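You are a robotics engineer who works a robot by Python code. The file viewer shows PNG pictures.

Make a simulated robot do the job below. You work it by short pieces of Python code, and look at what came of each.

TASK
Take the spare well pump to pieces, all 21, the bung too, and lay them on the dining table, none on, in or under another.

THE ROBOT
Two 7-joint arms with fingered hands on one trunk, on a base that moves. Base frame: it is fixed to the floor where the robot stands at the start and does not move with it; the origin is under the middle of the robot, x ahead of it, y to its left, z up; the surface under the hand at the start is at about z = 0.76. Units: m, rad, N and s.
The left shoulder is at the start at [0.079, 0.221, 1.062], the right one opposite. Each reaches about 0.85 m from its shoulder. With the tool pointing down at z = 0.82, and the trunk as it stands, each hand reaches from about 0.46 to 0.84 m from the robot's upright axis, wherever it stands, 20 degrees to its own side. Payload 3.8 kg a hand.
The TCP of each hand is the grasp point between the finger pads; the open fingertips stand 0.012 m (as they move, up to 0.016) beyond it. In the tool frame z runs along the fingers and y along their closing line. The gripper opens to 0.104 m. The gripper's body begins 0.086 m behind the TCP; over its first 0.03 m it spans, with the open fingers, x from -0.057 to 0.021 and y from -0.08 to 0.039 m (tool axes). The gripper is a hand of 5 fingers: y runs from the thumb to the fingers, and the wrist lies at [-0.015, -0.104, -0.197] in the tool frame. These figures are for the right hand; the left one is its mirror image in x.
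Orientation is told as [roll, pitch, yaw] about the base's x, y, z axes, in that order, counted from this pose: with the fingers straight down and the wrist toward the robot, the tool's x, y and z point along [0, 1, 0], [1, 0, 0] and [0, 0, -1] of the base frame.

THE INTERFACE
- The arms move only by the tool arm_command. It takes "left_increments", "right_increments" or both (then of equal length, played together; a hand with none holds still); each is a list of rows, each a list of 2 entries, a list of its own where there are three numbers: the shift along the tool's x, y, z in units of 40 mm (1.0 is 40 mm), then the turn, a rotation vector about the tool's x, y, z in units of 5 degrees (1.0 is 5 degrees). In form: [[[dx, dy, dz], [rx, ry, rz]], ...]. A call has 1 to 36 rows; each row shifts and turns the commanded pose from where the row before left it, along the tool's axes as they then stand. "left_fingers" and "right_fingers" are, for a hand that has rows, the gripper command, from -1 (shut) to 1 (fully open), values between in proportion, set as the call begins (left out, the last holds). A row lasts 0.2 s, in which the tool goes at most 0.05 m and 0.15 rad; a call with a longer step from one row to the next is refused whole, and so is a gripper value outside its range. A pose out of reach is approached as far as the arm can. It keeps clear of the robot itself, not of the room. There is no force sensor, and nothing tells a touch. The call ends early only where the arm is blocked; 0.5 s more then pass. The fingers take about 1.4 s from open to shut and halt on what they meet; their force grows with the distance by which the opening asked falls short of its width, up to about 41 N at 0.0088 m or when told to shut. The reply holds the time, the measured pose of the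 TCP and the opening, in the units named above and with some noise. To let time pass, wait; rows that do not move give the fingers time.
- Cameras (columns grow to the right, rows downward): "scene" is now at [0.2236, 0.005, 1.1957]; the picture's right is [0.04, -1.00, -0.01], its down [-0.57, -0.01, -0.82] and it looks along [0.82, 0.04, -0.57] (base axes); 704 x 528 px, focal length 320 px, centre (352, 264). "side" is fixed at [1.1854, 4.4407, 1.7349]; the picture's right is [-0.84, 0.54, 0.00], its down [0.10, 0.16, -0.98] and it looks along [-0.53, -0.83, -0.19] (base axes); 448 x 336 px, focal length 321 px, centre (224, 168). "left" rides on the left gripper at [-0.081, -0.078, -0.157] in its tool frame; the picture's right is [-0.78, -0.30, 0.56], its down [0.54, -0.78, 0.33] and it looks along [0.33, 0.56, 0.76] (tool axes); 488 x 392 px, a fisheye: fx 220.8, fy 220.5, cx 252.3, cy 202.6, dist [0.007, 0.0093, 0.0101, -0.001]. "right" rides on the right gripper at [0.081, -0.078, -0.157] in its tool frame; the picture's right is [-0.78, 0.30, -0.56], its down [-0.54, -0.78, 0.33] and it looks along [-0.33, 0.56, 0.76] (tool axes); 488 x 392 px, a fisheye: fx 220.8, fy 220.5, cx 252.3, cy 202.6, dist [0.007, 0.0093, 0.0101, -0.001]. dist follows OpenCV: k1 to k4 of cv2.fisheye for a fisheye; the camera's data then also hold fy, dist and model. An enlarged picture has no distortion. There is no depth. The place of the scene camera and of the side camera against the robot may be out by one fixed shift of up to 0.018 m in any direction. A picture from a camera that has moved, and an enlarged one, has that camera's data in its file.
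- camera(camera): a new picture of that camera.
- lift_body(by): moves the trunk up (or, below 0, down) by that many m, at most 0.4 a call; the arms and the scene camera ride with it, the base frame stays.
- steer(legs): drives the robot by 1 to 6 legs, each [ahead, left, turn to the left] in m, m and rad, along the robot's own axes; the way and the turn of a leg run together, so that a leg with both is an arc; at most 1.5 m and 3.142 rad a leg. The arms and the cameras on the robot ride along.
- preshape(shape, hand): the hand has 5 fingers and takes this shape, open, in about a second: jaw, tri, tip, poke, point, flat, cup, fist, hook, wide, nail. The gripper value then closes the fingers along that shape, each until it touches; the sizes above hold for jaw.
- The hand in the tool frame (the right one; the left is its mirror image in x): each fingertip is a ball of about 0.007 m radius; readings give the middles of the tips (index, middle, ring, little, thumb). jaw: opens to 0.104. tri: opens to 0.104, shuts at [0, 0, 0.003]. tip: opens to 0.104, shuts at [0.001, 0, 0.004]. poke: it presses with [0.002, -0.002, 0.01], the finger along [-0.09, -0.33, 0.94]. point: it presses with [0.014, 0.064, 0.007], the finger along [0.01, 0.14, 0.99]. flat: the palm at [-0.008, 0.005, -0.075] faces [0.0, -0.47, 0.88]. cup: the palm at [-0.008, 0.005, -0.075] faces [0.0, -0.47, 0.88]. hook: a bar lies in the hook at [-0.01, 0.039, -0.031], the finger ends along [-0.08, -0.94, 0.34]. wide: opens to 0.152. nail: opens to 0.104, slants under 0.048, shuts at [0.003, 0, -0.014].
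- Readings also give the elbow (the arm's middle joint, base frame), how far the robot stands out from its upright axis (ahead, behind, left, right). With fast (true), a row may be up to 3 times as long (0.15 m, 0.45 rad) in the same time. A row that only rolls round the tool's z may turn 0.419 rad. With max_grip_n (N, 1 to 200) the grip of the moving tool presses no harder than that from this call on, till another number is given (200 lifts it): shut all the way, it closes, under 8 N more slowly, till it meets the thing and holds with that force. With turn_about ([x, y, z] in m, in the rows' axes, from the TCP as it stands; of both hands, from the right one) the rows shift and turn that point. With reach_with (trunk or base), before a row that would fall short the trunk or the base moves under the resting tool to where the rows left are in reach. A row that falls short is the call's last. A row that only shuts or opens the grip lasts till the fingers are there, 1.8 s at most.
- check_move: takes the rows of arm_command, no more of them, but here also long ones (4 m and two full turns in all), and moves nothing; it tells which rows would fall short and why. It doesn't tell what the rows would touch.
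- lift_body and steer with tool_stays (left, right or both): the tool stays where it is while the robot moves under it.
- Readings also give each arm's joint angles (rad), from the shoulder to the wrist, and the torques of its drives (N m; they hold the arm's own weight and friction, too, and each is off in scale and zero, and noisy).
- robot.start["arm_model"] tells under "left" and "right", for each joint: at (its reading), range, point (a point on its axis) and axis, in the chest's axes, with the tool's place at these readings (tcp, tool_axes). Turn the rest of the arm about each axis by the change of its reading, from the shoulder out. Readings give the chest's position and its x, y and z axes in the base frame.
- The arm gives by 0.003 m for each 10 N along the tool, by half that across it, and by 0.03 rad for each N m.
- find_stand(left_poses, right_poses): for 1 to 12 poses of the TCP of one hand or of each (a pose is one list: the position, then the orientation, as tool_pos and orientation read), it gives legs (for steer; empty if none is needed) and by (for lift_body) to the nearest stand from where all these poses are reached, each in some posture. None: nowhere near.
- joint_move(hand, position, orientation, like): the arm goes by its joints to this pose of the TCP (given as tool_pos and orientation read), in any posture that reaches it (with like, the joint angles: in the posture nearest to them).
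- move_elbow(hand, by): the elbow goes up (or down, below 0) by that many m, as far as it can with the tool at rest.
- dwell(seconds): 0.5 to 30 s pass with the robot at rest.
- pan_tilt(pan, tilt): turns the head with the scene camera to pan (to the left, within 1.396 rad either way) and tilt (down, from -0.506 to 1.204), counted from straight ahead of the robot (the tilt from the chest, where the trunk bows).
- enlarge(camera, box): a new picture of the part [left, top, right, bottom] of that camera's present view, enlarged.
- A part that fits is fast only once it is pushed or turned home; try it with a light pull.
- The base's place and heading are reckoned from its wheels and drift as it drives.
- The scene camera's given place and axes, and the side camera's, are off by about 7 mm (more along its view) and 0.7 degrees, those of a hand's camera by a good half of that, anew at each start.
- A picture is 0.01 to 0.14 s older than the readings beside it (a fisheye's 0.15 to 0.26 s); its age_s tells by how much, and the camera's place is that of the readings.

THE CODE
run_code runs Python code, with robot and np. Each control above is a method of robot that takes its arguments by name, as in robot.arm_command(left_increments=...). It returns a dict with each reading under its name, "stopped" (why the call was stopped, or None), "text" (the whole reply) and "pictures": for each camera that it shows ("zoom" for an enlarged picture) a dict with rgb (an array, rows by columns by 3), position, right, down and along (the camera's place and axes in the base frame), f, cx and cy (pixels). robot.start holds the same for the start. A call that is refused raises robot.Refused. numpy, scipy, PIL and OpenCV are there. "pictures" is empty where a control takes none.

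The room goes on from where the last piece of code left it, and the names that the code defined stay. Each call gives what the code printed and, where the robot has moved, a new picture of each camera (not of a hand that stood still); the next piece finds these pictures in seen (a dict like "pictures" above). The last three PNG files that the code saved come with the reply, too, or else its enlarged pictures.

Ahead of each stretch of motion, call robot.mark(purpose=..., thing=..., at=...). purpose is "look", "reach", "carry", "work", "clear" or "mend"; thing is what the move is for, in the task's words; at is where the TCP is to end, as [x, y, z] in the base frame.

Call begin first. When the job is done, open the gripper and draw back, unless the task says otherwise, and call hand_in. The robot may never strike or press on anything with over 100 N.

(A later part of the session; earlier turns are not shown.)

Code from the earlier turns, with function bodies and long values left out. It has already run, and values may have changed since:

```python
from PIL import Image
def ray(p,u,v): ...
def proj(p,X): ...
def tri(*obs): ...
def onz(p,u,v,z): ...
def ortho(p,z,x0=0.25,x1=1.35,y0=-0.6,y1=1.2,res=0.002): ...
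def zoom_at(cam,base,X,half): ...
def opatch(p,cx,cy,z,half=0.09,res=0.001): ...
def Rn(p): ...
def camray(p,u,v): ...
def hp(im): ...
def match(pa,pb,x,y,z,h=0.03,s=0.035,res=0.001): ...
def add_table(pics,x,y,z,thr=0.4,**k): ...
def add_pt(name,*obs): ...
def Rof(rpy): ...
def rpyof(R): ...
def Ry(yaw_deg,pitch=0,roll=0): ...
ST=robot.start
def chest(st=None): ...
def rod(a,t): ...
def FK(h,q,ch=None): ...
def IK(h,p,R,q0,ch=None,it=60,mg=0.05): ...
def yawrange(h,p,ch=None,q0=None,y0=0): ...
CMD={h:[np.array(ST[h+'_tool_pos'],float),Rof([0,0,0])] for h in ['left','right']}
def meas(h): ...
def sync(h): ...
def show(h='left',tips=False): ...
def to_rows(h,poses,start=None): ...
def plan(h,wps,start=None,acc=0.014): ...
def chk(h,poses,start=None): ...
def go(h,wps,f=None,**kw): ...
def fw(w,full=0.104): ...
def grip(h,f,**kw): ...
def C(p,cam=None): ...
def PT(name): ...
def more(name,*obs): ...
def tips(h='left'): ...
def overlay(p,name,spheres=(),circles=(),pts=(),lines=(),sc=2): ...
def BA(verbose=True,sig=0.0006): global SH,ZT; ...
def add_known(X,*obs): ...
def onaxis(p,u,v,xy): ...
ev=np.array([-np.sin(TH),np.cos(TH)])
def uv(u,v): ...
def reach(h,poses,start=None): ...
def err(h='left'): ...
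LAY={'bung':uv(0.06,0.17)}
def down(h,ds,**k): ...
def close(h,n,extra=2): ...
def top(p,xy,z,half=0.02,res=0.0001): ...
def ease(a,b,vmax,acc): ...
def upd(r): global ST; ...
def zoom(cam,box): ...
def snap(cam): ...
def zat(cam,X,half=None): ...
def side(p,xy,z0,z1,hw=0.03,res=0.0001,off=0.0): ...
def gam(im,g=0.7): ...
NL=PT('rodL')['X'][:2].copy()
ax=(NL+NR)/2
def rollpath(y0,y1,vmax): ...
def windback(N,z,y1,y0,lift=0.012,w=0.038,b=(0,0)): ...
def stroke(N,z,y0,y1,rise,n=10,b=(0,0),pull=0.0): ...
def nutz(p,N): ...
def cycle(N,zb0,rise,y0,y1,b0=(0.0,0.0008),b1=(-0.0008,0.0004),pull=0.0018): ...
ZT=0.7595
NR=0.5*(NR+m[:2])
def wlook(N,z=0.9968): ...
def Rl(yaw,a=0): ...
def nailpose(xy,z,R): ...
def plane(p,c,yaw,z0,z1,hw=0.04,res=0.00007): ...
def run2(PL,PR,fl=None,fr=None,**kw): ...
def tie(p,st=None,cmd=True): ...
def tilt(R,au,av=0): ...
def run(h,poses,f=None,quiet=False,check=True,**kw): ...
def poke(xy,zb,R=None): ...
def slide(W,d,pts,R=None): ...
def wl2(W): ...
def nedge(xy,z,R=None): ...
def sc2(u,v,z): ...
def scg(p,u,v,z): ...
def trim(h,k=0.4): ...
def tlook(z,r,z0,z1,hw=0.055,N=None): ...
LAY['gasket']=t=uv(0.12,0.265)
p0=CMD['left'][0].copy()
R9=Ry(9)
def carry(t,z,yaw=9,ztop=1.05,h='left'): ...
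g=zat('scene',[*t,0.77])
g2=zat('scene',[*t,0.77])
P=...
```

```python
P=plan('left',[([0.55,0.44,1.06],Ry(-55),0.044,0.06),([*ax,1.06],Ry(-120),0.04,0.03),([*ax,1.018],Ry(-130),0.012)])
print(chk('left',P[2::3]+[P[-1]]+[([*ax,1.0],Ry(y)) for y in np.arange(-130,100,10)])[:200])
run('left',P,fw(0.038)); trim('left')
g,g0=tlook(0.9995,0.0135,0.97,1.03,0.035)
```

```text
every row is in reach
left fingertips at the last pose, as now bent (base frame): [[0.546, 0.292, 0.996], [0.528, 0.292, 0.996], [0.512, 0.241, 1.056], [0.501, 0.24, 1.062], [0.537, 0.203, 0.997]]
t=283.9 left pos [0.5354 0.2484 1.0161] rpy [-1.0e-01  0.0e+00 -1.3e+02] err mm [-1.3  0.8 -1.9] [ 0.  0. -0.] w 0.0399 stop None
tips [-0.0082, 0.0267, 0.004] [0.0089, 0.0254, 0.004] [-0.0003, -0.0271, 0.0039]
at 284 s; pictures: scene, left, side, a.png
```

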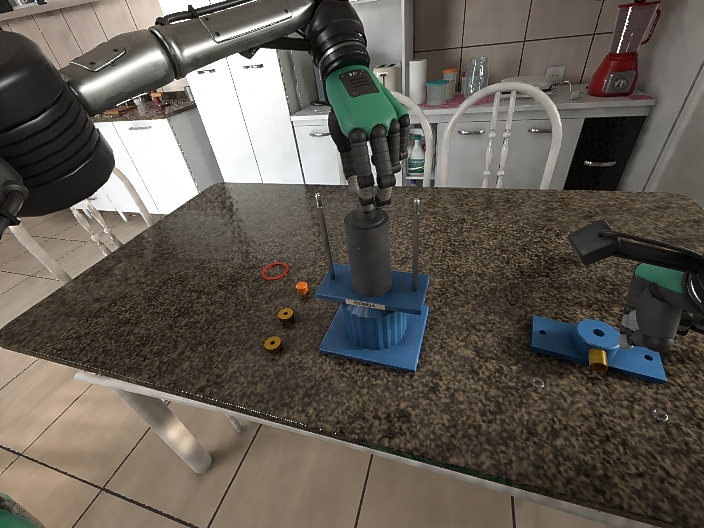

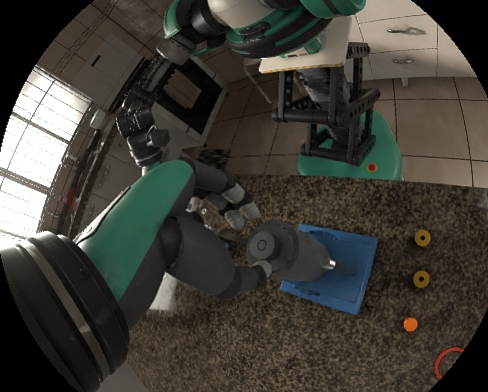

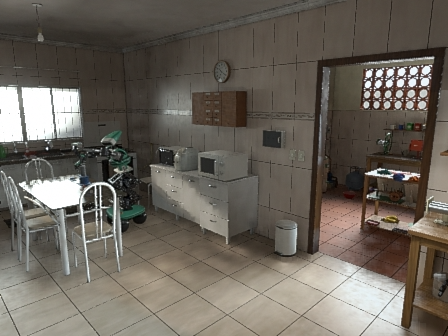

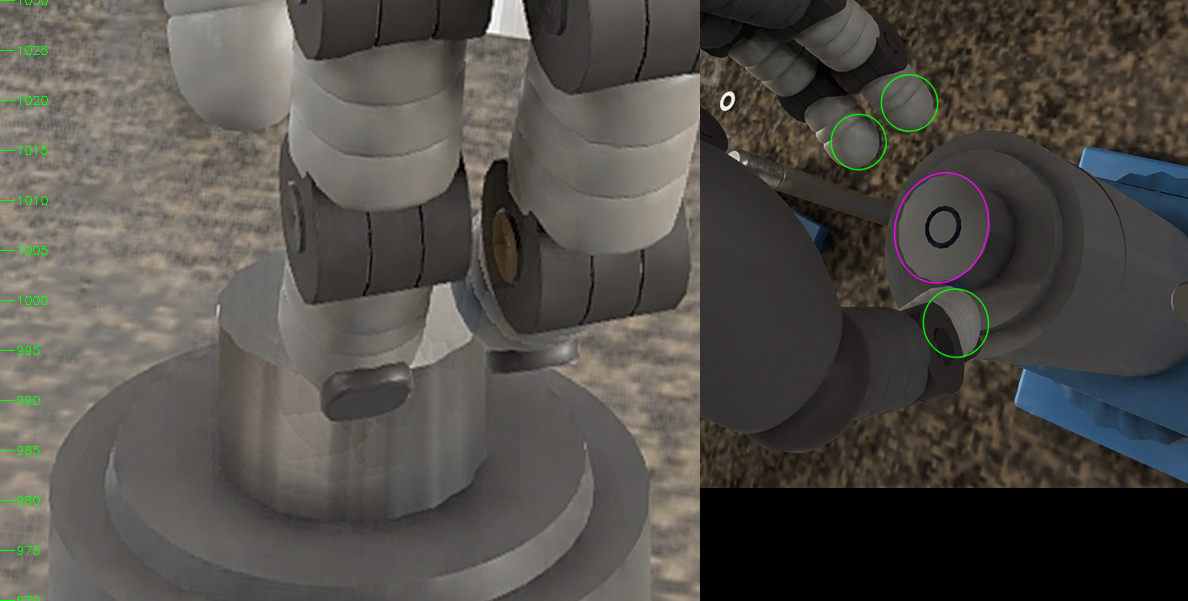

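```python
gb=g0
go('left',[([*ax,0.9998],None,0.008)]); trim('left',0.3)
robot.mark(purpose='work',thing='shaft nut',at=[*ax,1.003])
p0=np.array([*ax,0.9998])
run('left',[tuple(CMD['left'])]*2+[(p0,Ry(y)) for y in (-127,-120,-112,-104,-96,-88,-80,-75)],-1,max_grip_n=12); show('left',True)
g0=zat('left',[*ax,0.9995]); g=zat('scene',[*ax,0.99])
Image.fromarray(gam(np.hstack([top(gb,ax,0.9995,0.025),top(g0,ax,0.9995,0.025),side(g,ax,0.97,1.02,0.035)[:500]]))).save('a.png')
```

```text
t=284.8 left pos [0.5368 0.2472 0.9994] rpy [  -0.2    0.  -129.9] err mm [ 0.1 -0.4 -0.4] [0.1 0.1 0.1] w 0.0399 stop None
t=288.2 left pos [0.5368 0.2472 0.9998] rpy [ -0.1   0.  -74.8] err mm [ 0.1 -0.4  0. ] [-0.   0.1  0.2] w 0.0189 stop None
t=288.2 left pos [0.5368 0.2472 0.9998] rpy [ -0.1   0.  -74.8] err mm [ 0.1 -0.4  0. ] [-0.   0.1  0.2] w 0.0189 stop None
  tips [[-0.0084, 0.0163, 0.0041], [0.009, 0.0141, 0.0036], [0.0253, -0.0053, -0.0651], [0.0373, -0.0052, -0.0698], [0.0008, -0.0183, 0.0021]] 
  q [-0.681, 2.075, 1.098, 1.557, 2.37, -1.271, -0.92] tau [13.69, 4.05, 8.43, -2.5, 0.24, 0.31, -0.01] chest [0.0391, -0.0001, 1.0733]
at 288 s; pictures: scene, left, side, a.png
```

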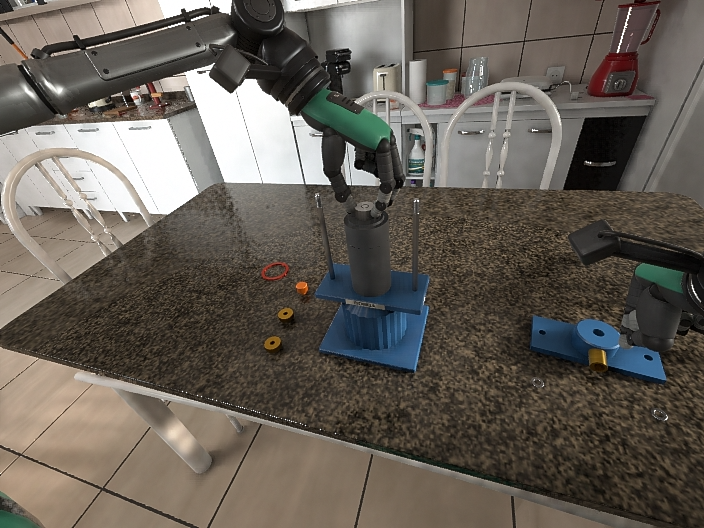

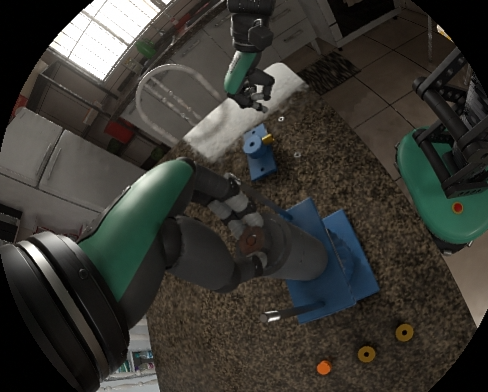

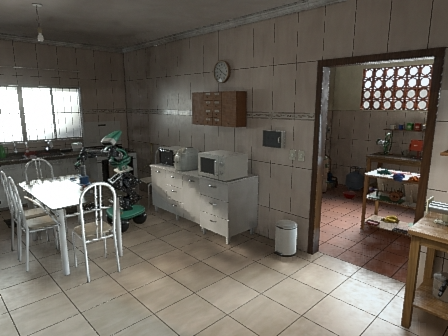

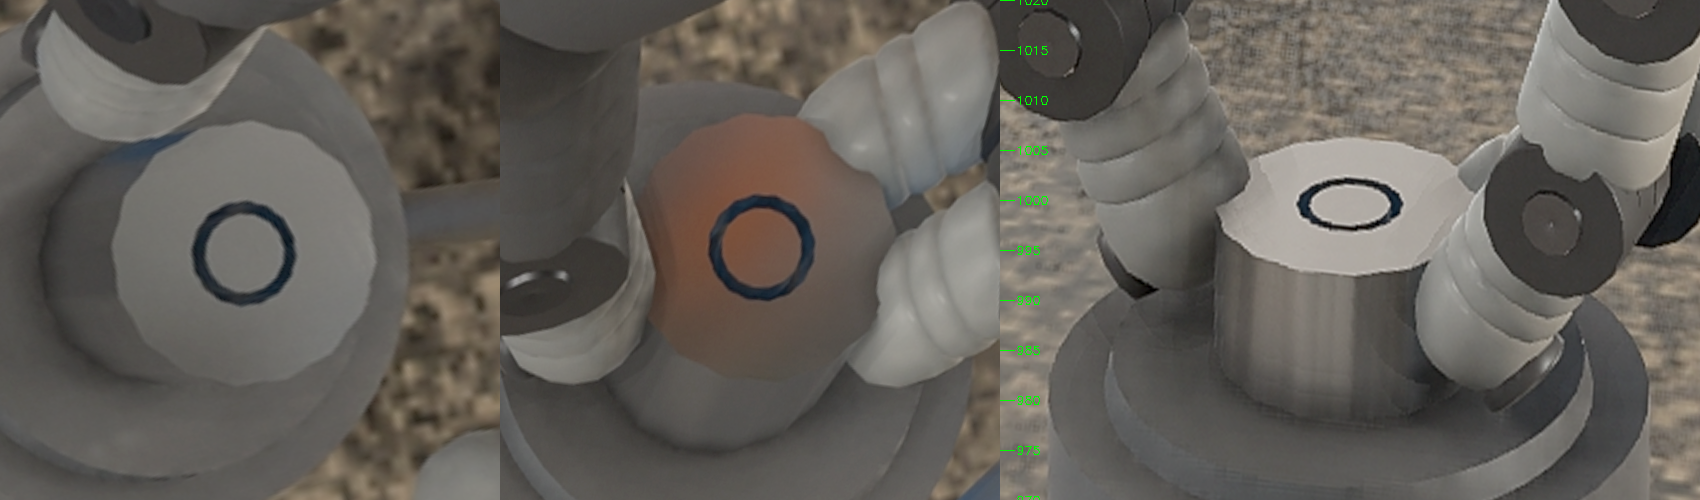

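```python
ys=rollpath(-75,90,15); run('left',[(p0+[0,0,0.0005*(i>=len(ys)-2)],Ry(y)) for i,y in enumerate(ys)])
SV=[gam(side(g,ax,0.975,1.025,0.02))]
def cyc(z,pull,y0=-130,y1=90,N=None):
    N=ax if N is None else N
    windback(N,z,float(np.degrees(rpyof(CMD['left'][1])[2])),y0,lift=0.0,w=0.036); trim('left',0.25)
    stroke(N,z,y0,y1,0.0008,n=10,pull=pull)
    g=zat('scene',[*N,1.0]); SV.append(gam(side(g,N,0.975,1.025,0.02))); Image.fromarray(np.hstack(SV[-4:])).save('a.png')
g=zat('scene',[*ax,0.99]); SV.append(gam(side(g,ax,0.975,1.025,0.02)))
cyc(1.0002,0.0015)
```

```text
t=291.4 left pos [0.5355 0.2486 1.    ] rpy [-0.3  0.  90.2] err mm [-1.2  1.  -0.3] [ 0.  -0.3  0.2] w 0.0198 stop None
t=296.1 left pos [0.5369 0.2478 1.0002] rpy [-1.000e-01 -1.000e-01 -1.299e+02] err mm [0.2 0.2 0. ] [-0.1  0.1  0.1] w 0.0371 stop None
t=301.1 left pos [0.5367 0.2487 1.0008] rpy [-0.2 -0.2 90.2] err mm [-0.   1.1 -1.7] [ 0.2 -0.2  0.2] w 0.0188 stop None
at 301 s; pictures: scene, left, side, a.png
```

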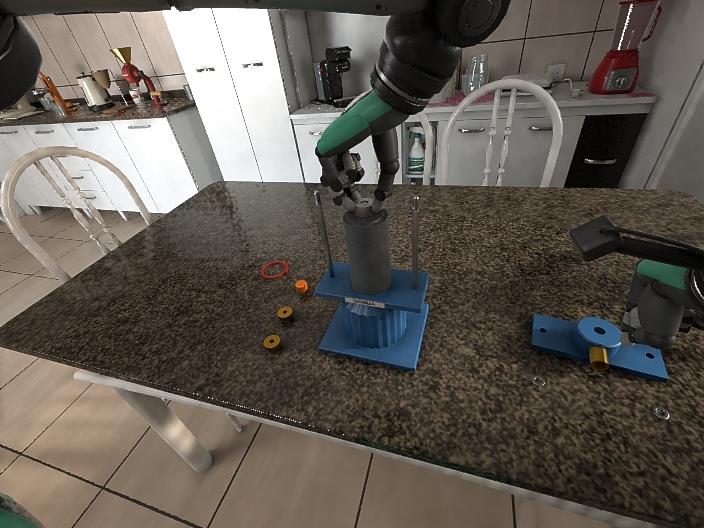

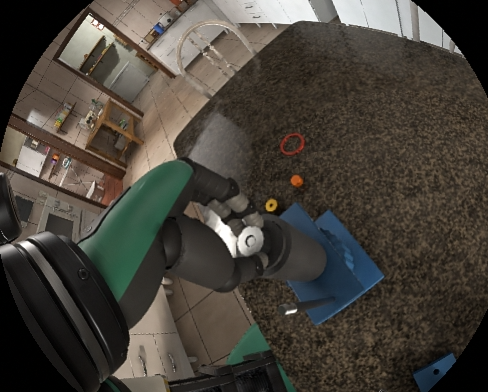

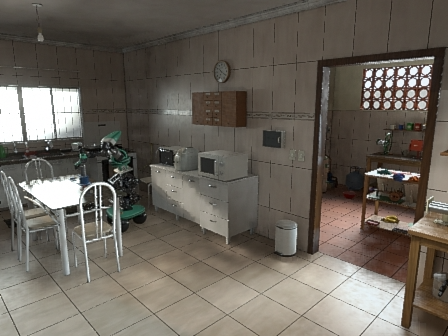

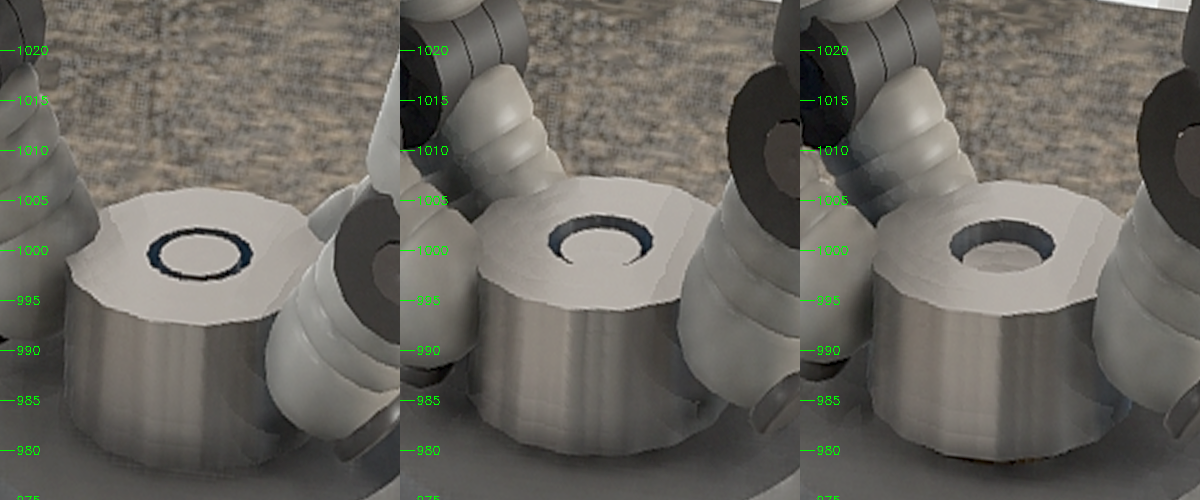

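```python
NS=2
for k in range(3):
    cyc(0.9997+0.00088*NS,0.002); NS+=1
    print(NS,err()[2].round(4))
    if err()[2]>-0.0006: break
```

```text
t=305.7 left pos [0.5356 0.2468 1.0015] rpy [ 2.000e-01  1.000e-01 -1.296e+02] err mm [-1.1 -0.8  0. ] [-0.1 -0.2  0.4] w 0.0364 stop None
t=310.7 left pos [0.5359 0.2487 1.0034] rpy [ 0.   0.  90.1] err mm [-0.8  1.1 -0.9] [0.  0.  0.1] w 0.0205 stop None
3 -0.0009
t=315.3 left pos [0.5378 0.2475 1.0024] rpy [ 1.000e-01 -2.000e-01 -1.298e+02] err mm [ 1.1 -0.1  0.1] [-0.2  0.   0.2] w 0.0364 stop None
t=320.4 left pos [0.5364 0.2478 1.0052] rpy [-0.2 -0.4 90.2] err mm [-0.3  0.2  0.1] [ 0.4 -0.2  0.2] w 0.0186 stop None
4 0.0001
at 320 s; pictures: scene, side, a.png
```

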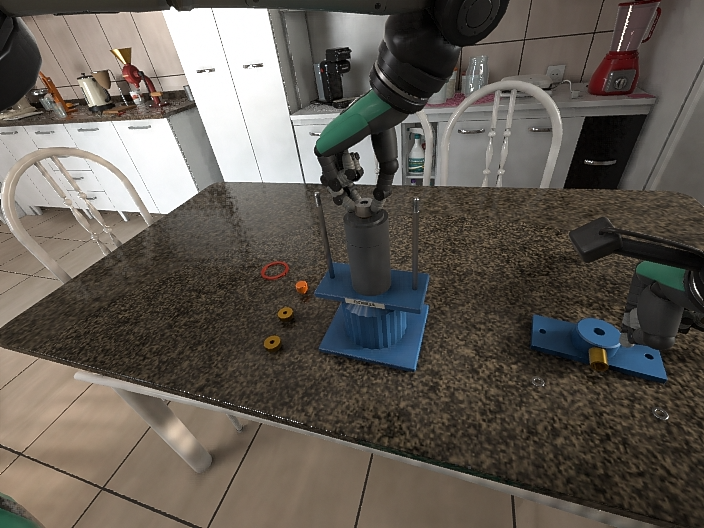

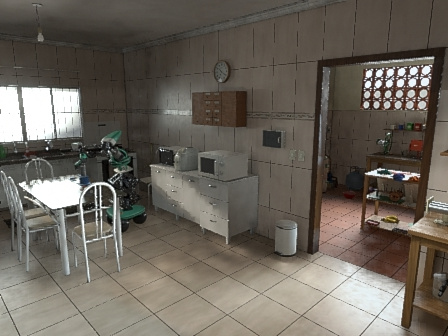

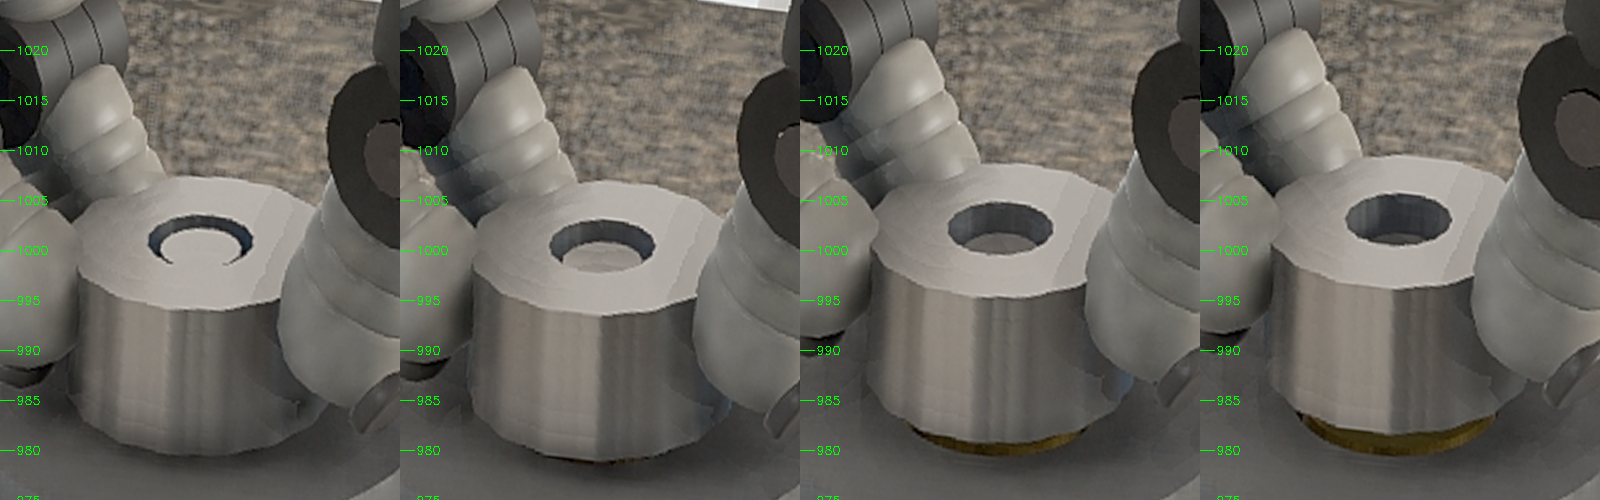

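```python
for k in range(1):
    cyc(0.9997+0.00088*NS,0.0028); NS+=1
    print(NS,err()[2].round(4),ST['left_joint torques'])
    if err()[2]>-0.0006: break
    cyc(0.9997+0.00088*NS,0.0028); NS+=1
    print(NS,err()[2].round(4),ST['left_joint torques'])
```

```text
t=324.7 left pos [0.5359 0.2488 1.004 ] rpy [   0.3   -0.2 -129.9] err mm [-0.8  1.2  0.8] [-0.4 -0.1  0.1] w 0.0363 stop None
t=329.8 left pos [0.5367 0.2465 1.0049] rpy [-0.5 -0.5 90.4] err mm [-0.  -1.1 -1.9] [ 0.5 -0.5  0.4] w 0.02 stop None
5 -0.0019 [17.36, 1.35, 6.94, -6.0, -2.2, -0.47, 0.3]
t=334.2 left pos [0.538  0.2479 1.0033] rpy [-1.000e-01 -2.000e-01 -1.297e+02] err mm [ 1.3  0.3 -0.8] [-0.1  0.2  0.3] w 0.0366 stop None
t=339.2 left pos [0.5365 0.2488 1.0062] rpy [-0.2 -0.1 90.2] err mm [-0.2  1.2 -1.5] [ 0.1 -0.2  0.2] w 0.0184 stop None
6 -0.0015 [16.47, 2.36, 7.8, -4.62, -0.68, -0.94, -0.09]
at 339 s; pictures: scene, side, a.png
```

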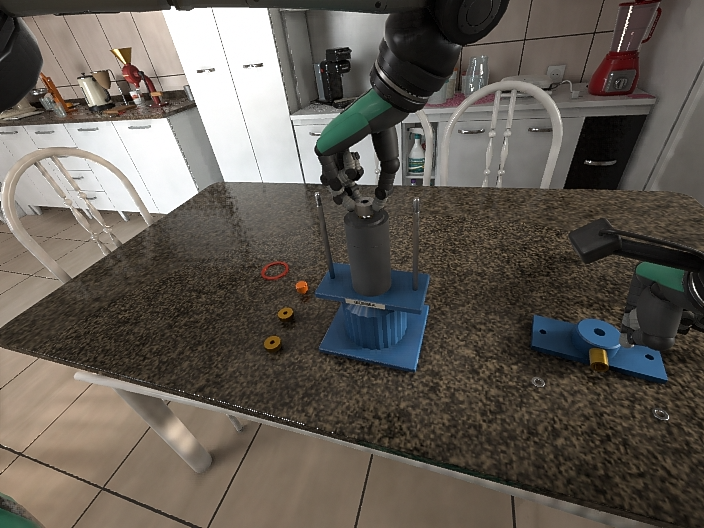

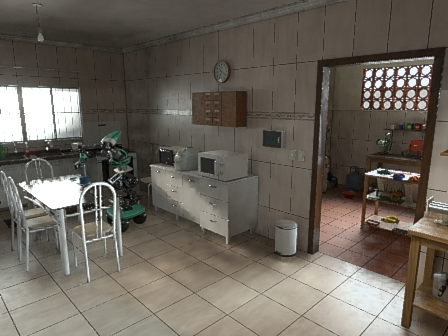

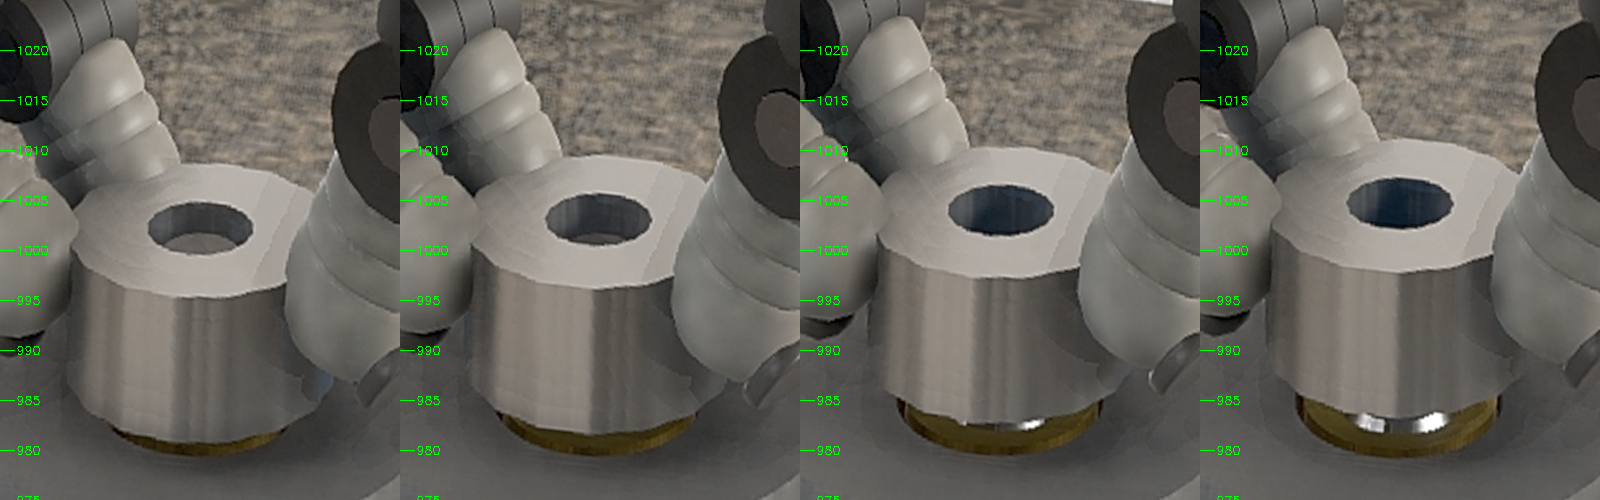

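```python
cyc(0.9997+0.00088*NS,0.003); NS+=1
print(NS,err()[2].round(4),ST['left_joint torques'])
```

```text
t=343.8 left pos [0.5379 0.2477 1.0043] rpy [ 1.000e-01 -3.000e-01 -1.298e+02] err mm [ 1.2  0.1 -0.7] [-0.3  0.1  0.2] w 0.0369 stop None
t=348.8 left pos [0.5357 0.2474 1.0087] rpy [ 0.  -0.1 90.2] err mm [-1.  -0.2 -0.1] [0.1 0.  0.2] w 0.0198 stop None
7 -0.0001 [14.74, 2.34, 6.73, -4.43, -0.5, -0.36, 0.01]
at 349 s; pictures: scene, left, side, a.png
```

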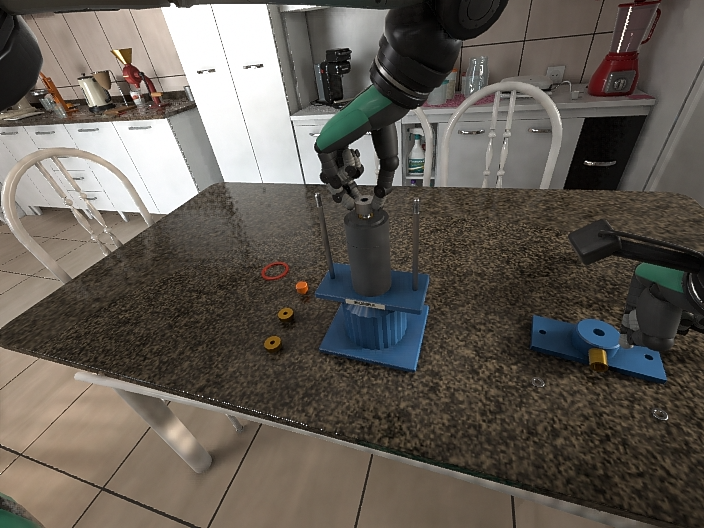

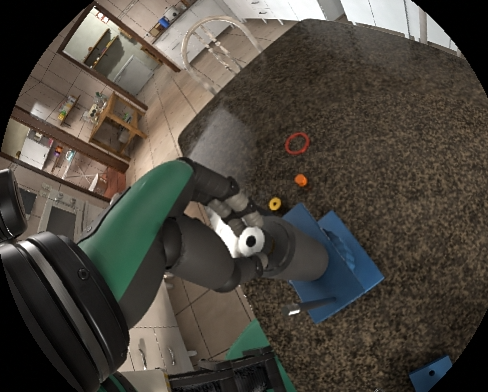

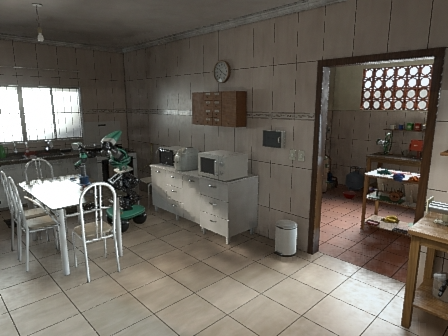

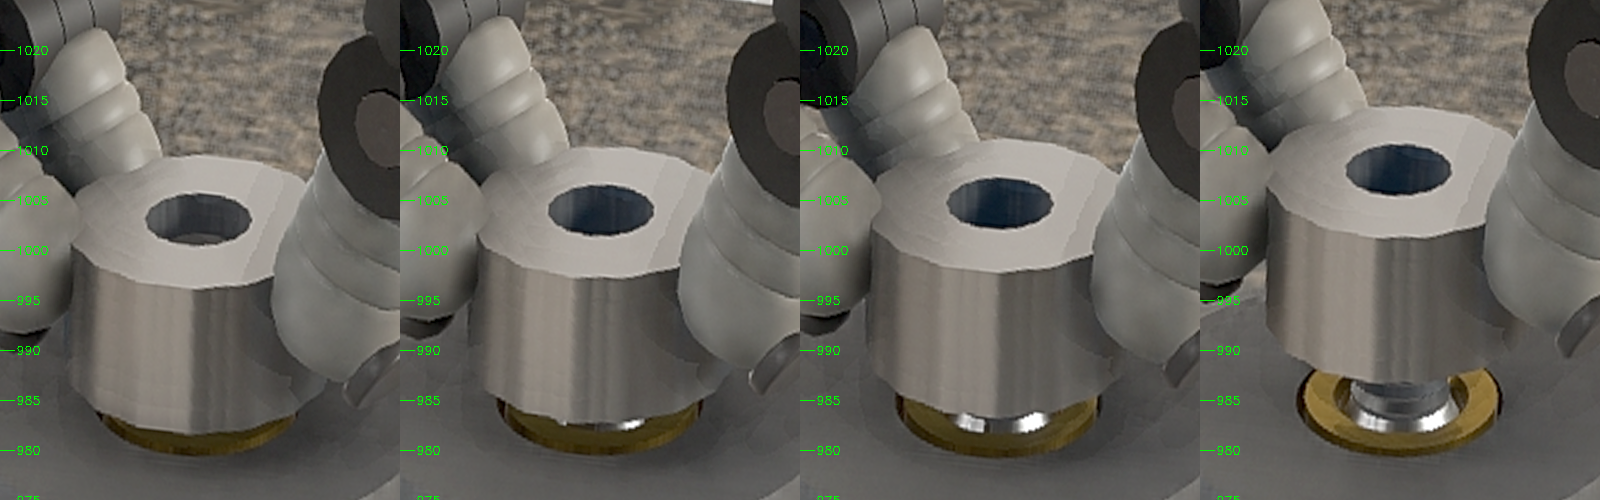

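```python
LAY['shaftnut']=t=uv(-0.133,0.165)
robot.mark(purpose='carry',thing='shaft nut',at=[*t,0.775])
p0=CMD['left'][0].copy()
run('left',[(p0+[0,0,d],CMD['left'][1]) for d in (0.002,0.005,0.009,0.014,0.02)])
g=zat('scene',[*ax,1.0]); a=gam(side(g,ax,0.97,1.045,0.035))
Image.fromarray(a).save('a.png')
```

```text
t=350.4 left pos [0.5372 0.247  1.0272] rpy [ 0.1 -0.1 90.2] err mm [ 0.5 -0.6 -1.6] [0.1 0.1 0.2] w 0.018 stop None
at 350 s; pictures: scene, left, side, a.png
```

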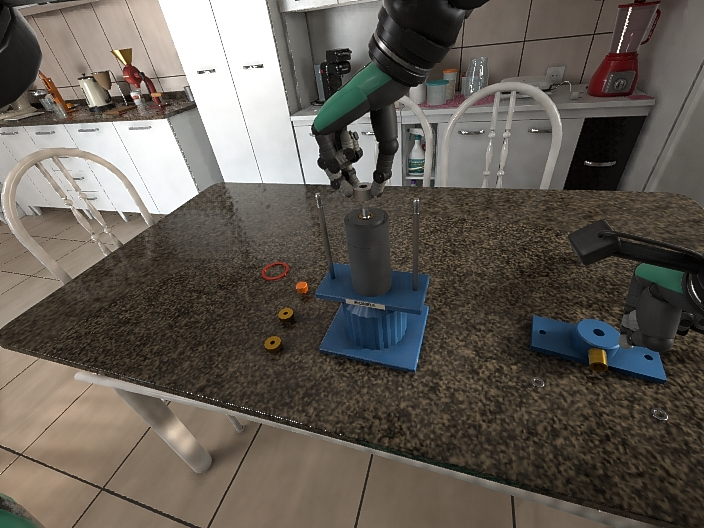

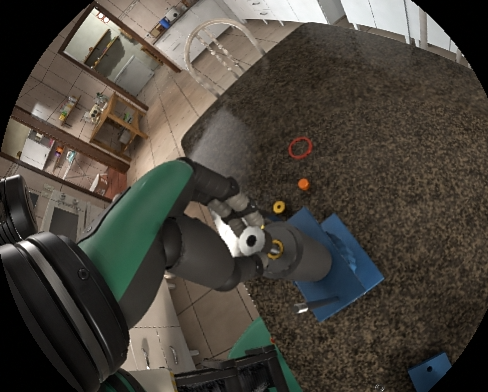

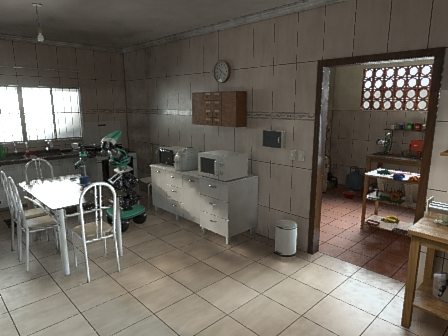

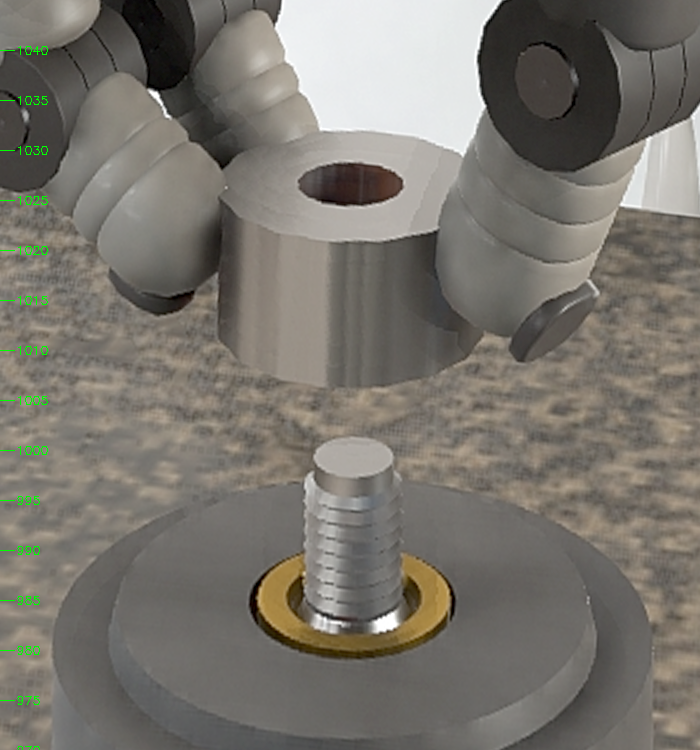

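```python
p=CMD['left'][0]
P=plan('left',[([p[0],p[1],1.06],Ry(80),0.03,0.015),([*t,1.055],Ry(10),0.044,0.06),([*t,0.9],Ry(-28),0.044,0.03),([*t,0.793],Ry(-30),0.044,0),([*t,ZT+0.0158],None,0.007)])
run('left',P)
robot.mark(purpose='clear',thing='shaft nut',at=[*t,0.83])
grip('left',fw(0.04))
g=zat('scene',[*ax,0.925],80); a=side(g,ax,0.83,1.005,0.04,0.0002,off=0.03).astype(float)
g0=zat('left',[*ax,0.915],75)
Image.fromarray(np.clip((a-25)*2.6,0,255).astype(np.uint8)).save('a.png'); Image.fromarray(gam(g0['rgb'],0.6)).save('b.png')
```

```text
t=355.3 left pos [0.3763 0.385  0.7755] rpy [  0.    0.1 -30. ] err mm [ 0.4 -0.6  0.2] [0. 0. 0.] w 0.0184 stop None
t=357.0 left pos [0.3754 0.3838 0.7749] rpy [  0.1   0.1 -30. ] err mm [-0.5 -1.8 -0.4] [ 0.1 -0.   0. ] w 0.0393 stop None
at 357 s; pictures: scene, left, side, a.png, b.png
```

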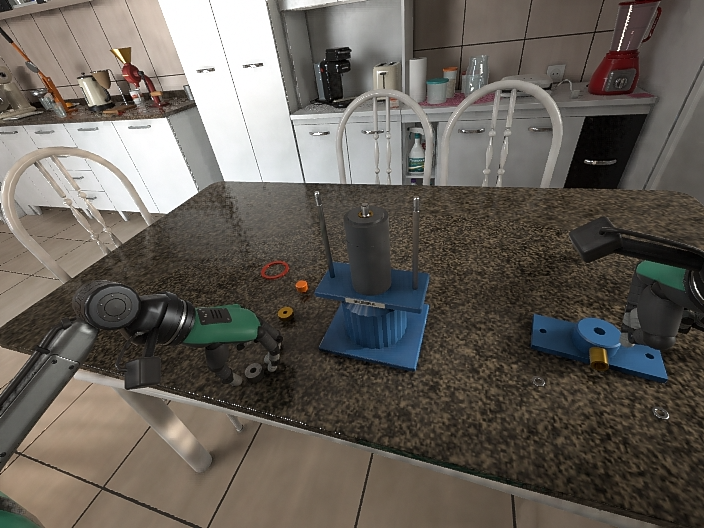

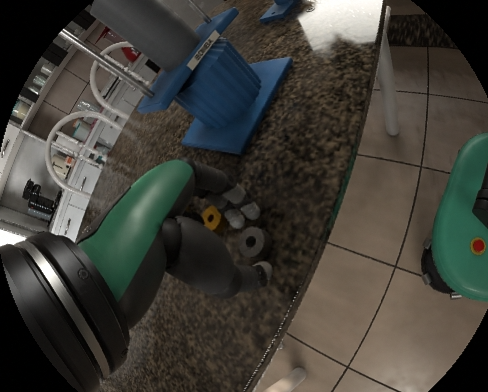

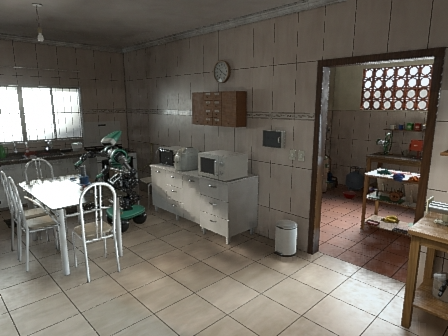

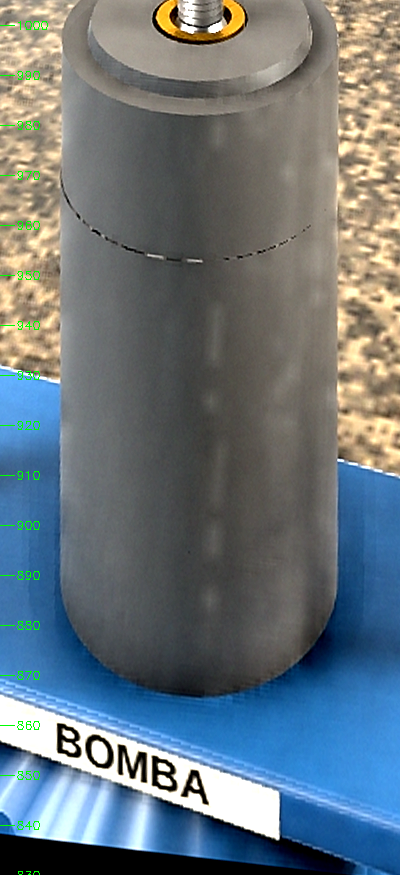

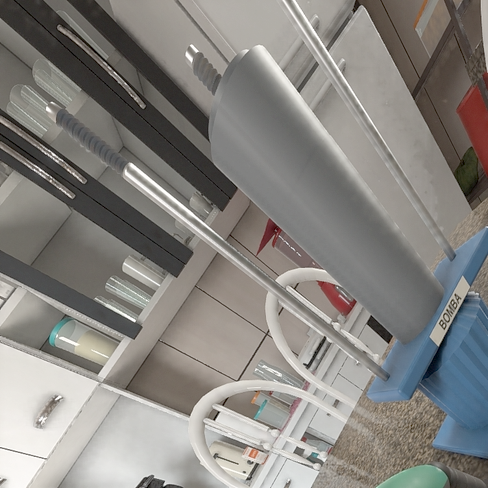

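```python
YW=float(np.degrees(np.arctan2(*(NL-NR)[[1,0]]))-90); R9=Ry(YW); print(YW)
def fetch(z,w,hover=0.022):
    p=CMD['left'][0]
    via=p[:2]+0.35*(ax+0.16*ev-p[:2])
    P=plan('left',[([p[0],p[1],p[2]+0.035],None,0.02,0.012),([*via,1.065],Ry(YW-3),0.044,0.07),([*ax,1.06],R9,0.04,0.025),([*ax,z+hover],R9,0.02)])
    run('left',P[:3],quiet=True) if False else None
    run('left',P,fw(w)); trim('left')
robot.mark(purpose='reach',thing='top stage bowl',at=[*ax,0.976])
p=CMD['left'][0]
go('left',[([p[0],p[1],0.83],None,0.02,0.012),([p[0]+0.03,p[1]+0.02,0.93],Ry(-18),0.044)],quiet=True)
P=plan('left',[([0.47,0.40,1.065],Ry(0),0.044,0.06),([*ax,1.06],R9,0.04,0.025),([*ax,0.976],R9,0.014)])
run('left',P,fw(0.072)); trim('left')
run('left',[tuple(CMD['left'])]*3,-1,max_grip_n=8)
LAY['bowl1']=t=uv(0.12,0.36)
robot.mark(purpose='carry',thing='top stage bowl',at=[*t,0.783])
p0=CMD['left'][0].copy()
run('left',[(p0+[0,0,d],R9) for d in (0.0015,0.004,0.008,0.013,0.017)]); show('left',True)
g,g0=tlook(0.9995,0.005,0.92,1.03)
```

```text
9.507509991173961
t=362.0 left pos [0.5375 0.2474 0.9755] rpy [ 0.1 -0.2  9.6] err mm [ 0.8 -0.2 -0.5] [ 0.1 -0.2  0.1] w 0.0727 stop None
t=363.7 left pos [0.537  0.2471 0.9753] rpy [ 0.1 -0.2  9.6] err mm [-0.  -0.4 -0.5] [ 0.1 -0.2  0.1] w 0.0514 stop None
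t=365.1 left pos [0.5354 0.249  0.9932] rpy [ 0.  -0.2  9.6] err mm [-1.6  1.5  0.4] [ 0.  -0.2  0.1] w 0.0511 stop None
t=365.1 left pos [0.5354 0.249  0.9932] rpy [ 0.  -0.2  9.6] err mm [-1.6  1.5  0.4] [ 0.  -0.2  0.1] w 0.0511 stop None
  tips [[-0.0089, 0.0321, 0.0042], [0.0093, 0.0316, 0.0046], [0.0248, -0.0048, -0.0652], [0.0362, -0.006, -0.0702], [0.0001, -0.0359, 0.003]] 
  q [-0.253, 2.119, 0.742, 2.051, 1.499, -1.152, 1.1] tau [11.78, 5.87, 8.41, -4.08, -0.63, 0.41, -0.05] chest [0.0395, 0.0004, 1.0715]
tips [-0.0089, 0.0321, 0.0042] [0.0093, 0.0316, 0.0046] [0.0001, -0.0359, 0.003]
at 365 s; pictures: scene, left, side, a.png
```

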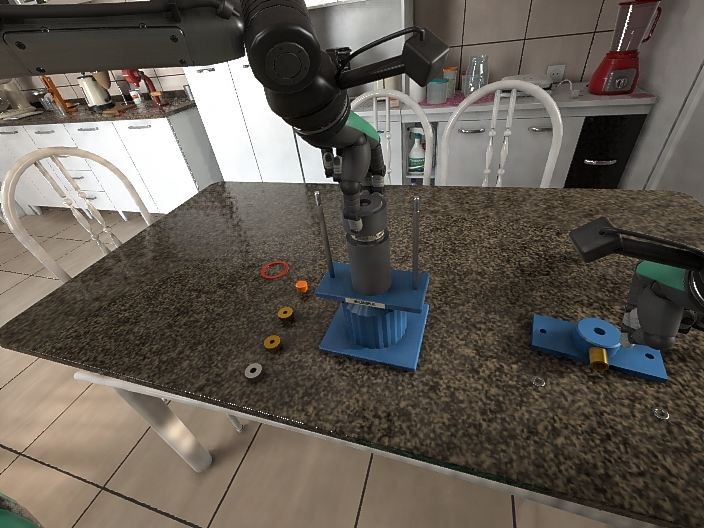

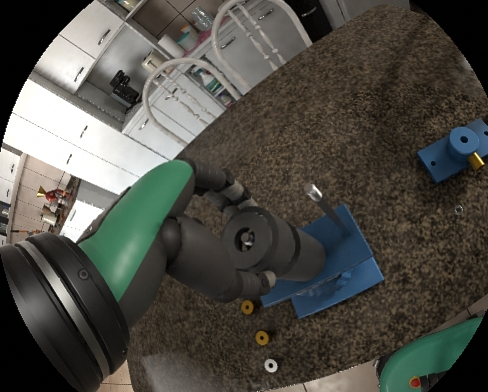

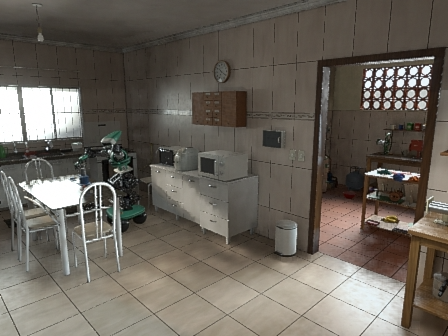

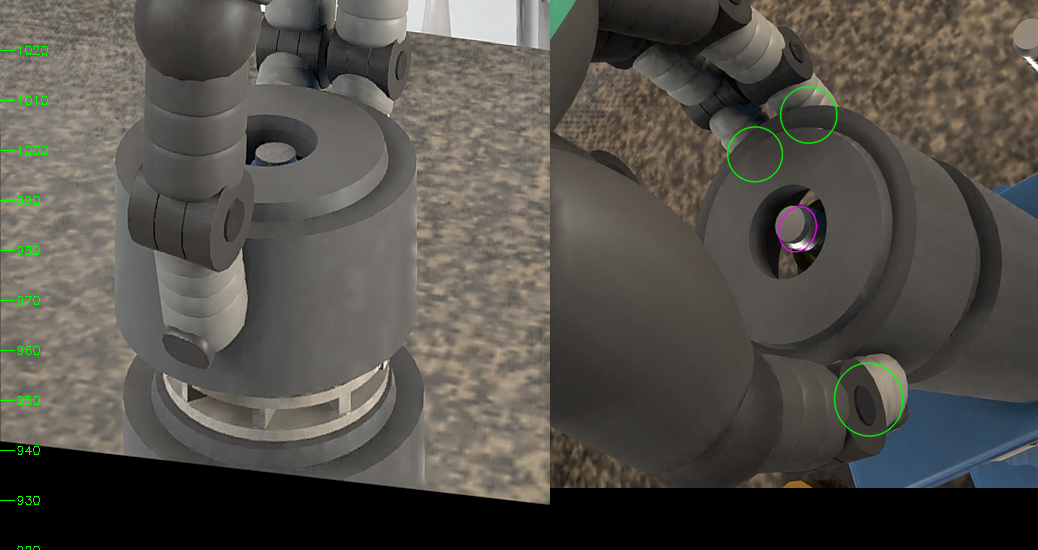

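```python
carry(t,ZT+0.0228,15)
robot.mark(purpose='clear',thing='top stage bowl',at=[*t,0.83])
grip('left',fw(0.072)); 
g=zat('scene',[*ax,0.975]); Image.fromarray(gam(side(g,ax,0.93,1.01,0.04),0.85)).save('a.png')
```

```text
t=369.8 left pos [0.5871 0.6248 0.7822] rpy [-0.1 -0.1 15.1] err mm [-2.   1.3 -0.1] [-0.  -0.1  0.1] w 0.051 stop None
t=371.3 left pos [0.587  0.6248 0.7825] rpy [-0.1 -0.1 15.1] err mm [-2.1  1.3  0.2] [-0.  -0.1  0.1] w 0.0735 stop None
at 371 s; pictures: scene, left, side, a.png
```

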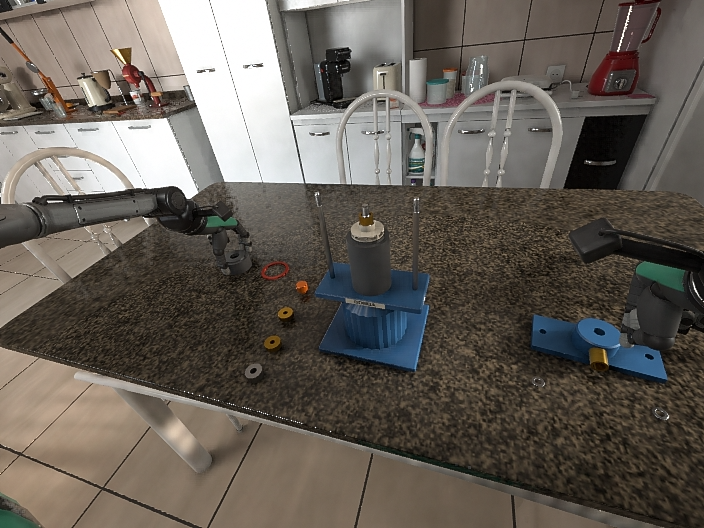

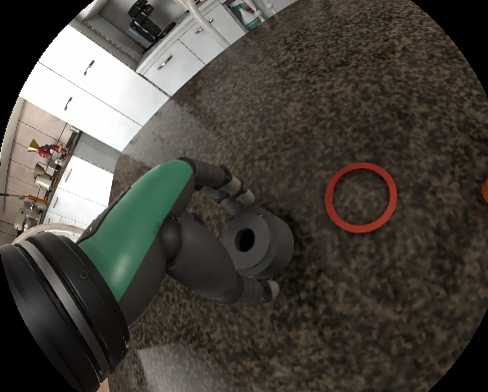

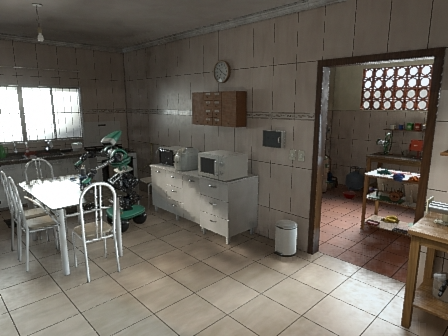

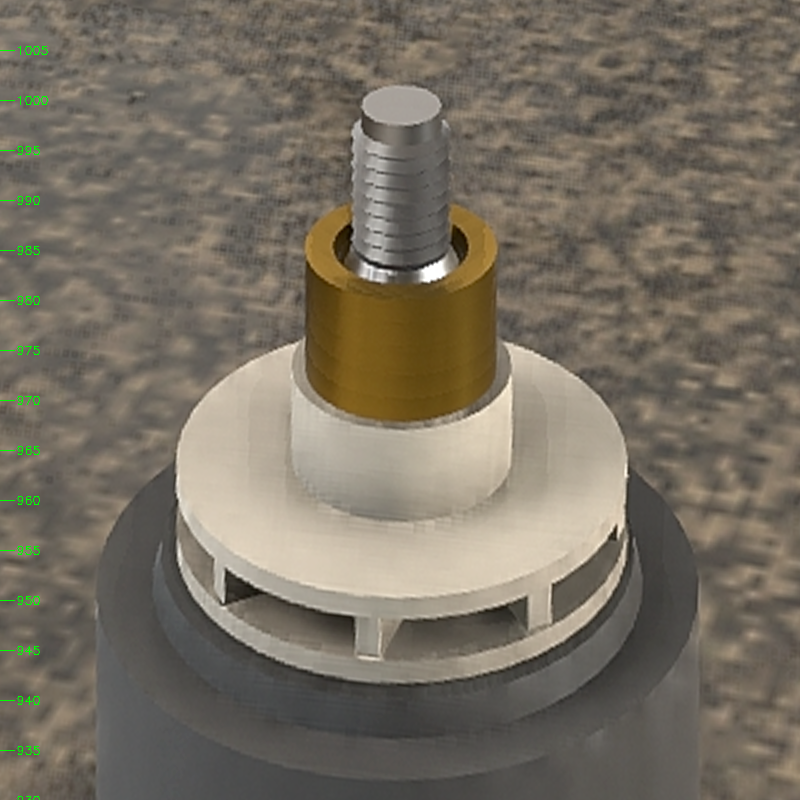

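```python
def rise(w,dz=0.05):
    p,R=CMD['left']; run('left',[(p,R)]*(w is not None)+[(p+[0,0,d],R) for d in np.array([0.1,0.35,0.7,1.0])*dz],None if w is None else fw(w),quiet=True)
def fetch(name,z,w):
    robot.mark(purpose='reach',thing=name,at=[*ax,z])
    p=CMD['left'][0]; via=p[:2]+0.4*(ax+0.17*ev-p[:2])
    P=plan('left',[([*via,1.06],Ry(YW),0.044,0.07),([*ax,1.055],R9,0.04,0.02),([*ax,z+0.015],R9,0.025,0),([*ax,z],R9,0.008)])
    run('left',P,fw(w)); trim('left',0.3)
def take(name,t,zrel,n,ztop):
    run('left',[tuple(CMD['left'])]*3,-1,max_grip_n=n)
    robot.mark(purpose='carry',thing=name,at=[*t,zrel])
    p0=np.array([*ax,CMD['left'][0][2]])
    run('left',plan('left',[(p0+[0,0,0.008],R9,0.004),([*ax,ztop],R9,0.014)]))
def slook(z0=0.85,z1=1.07):
    g=zat('scene',[*ax,0.5*(z0+z1)],110); g0=zat('left',CMD['left'][0]-[0,0,0.008],55)
    a=gam(side(g,ax,z0,z1,0.08,0.0004),0.8); b=gam(g0['rgb'],0.8)
    H=max(a.shape[0],b.shape[0]); pad=lambda m:np.pad(m,((0,H-m.shape[0]),(0,0),(0,0)))
    Image.fromarray(np.hstack([pad(a),pad(b)])).save('a.png'); print('tips',[ST['left_fingertips'][i] for i in (0,1,4)]); return g,g0
def put(name,t,zrel,yaw,w):
    p=CMD['left'][0]; via=t+0.2*(ax+0.17*ev-t)
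    P=plan('left',[([p[0],p[1],max(1.06,p[2]+0.002)],None,0.03,0.015),([*via,1.055],Ry(yaw),0.044,0.07),([*t,zrel+0.05],None,0.044,0.02),([*t,zrel+0.015],None,0.03,0),([*t,zrel],None,0.007)])
    run('left',P); trim('left',0.15)
    robot.mark(purpose='clear',thing=name,at=[*t,zrel+0.05]); rise(w); LAY[name]=t
rise(None)
fetch('spacer sleeve 1',0.9848,0.034)
take('spacer sleeve 1',uv(0.04,0.25),0.7725,4,1.04)
g,g0=slook(0.92,1.08)
```

```text
t=376.5 left pos [0.5363 0.2495 0.9847] rpy [-0.1  0.   9.7] err mm [-0.4  1.9 -0.1] [-0.1 -0.   0.2] w 0.0356 stop None
t=378.4 left pos [0.5368 0.2496 0.985 ] rpy [ 0.  -0.1  9.6] err mm [0.2 1.4 0.2] [ 0.  -0.1  0.1] w 0.0133 stop None
t=380.1 left pos [0.5369 0.2478 1.0402] rpy [0.  0.  9.6] err mm [0.2 0.2 0.2] [0.  0.  0.1] w 0.014 stop None
tips [[-0.0095, 0.011, 0.004], [0.0082, 0.0101, 0.0045], [-0.001, -0.0168, 0.0022]]
at 380 s; pictures: scene, left, side, a.png
```

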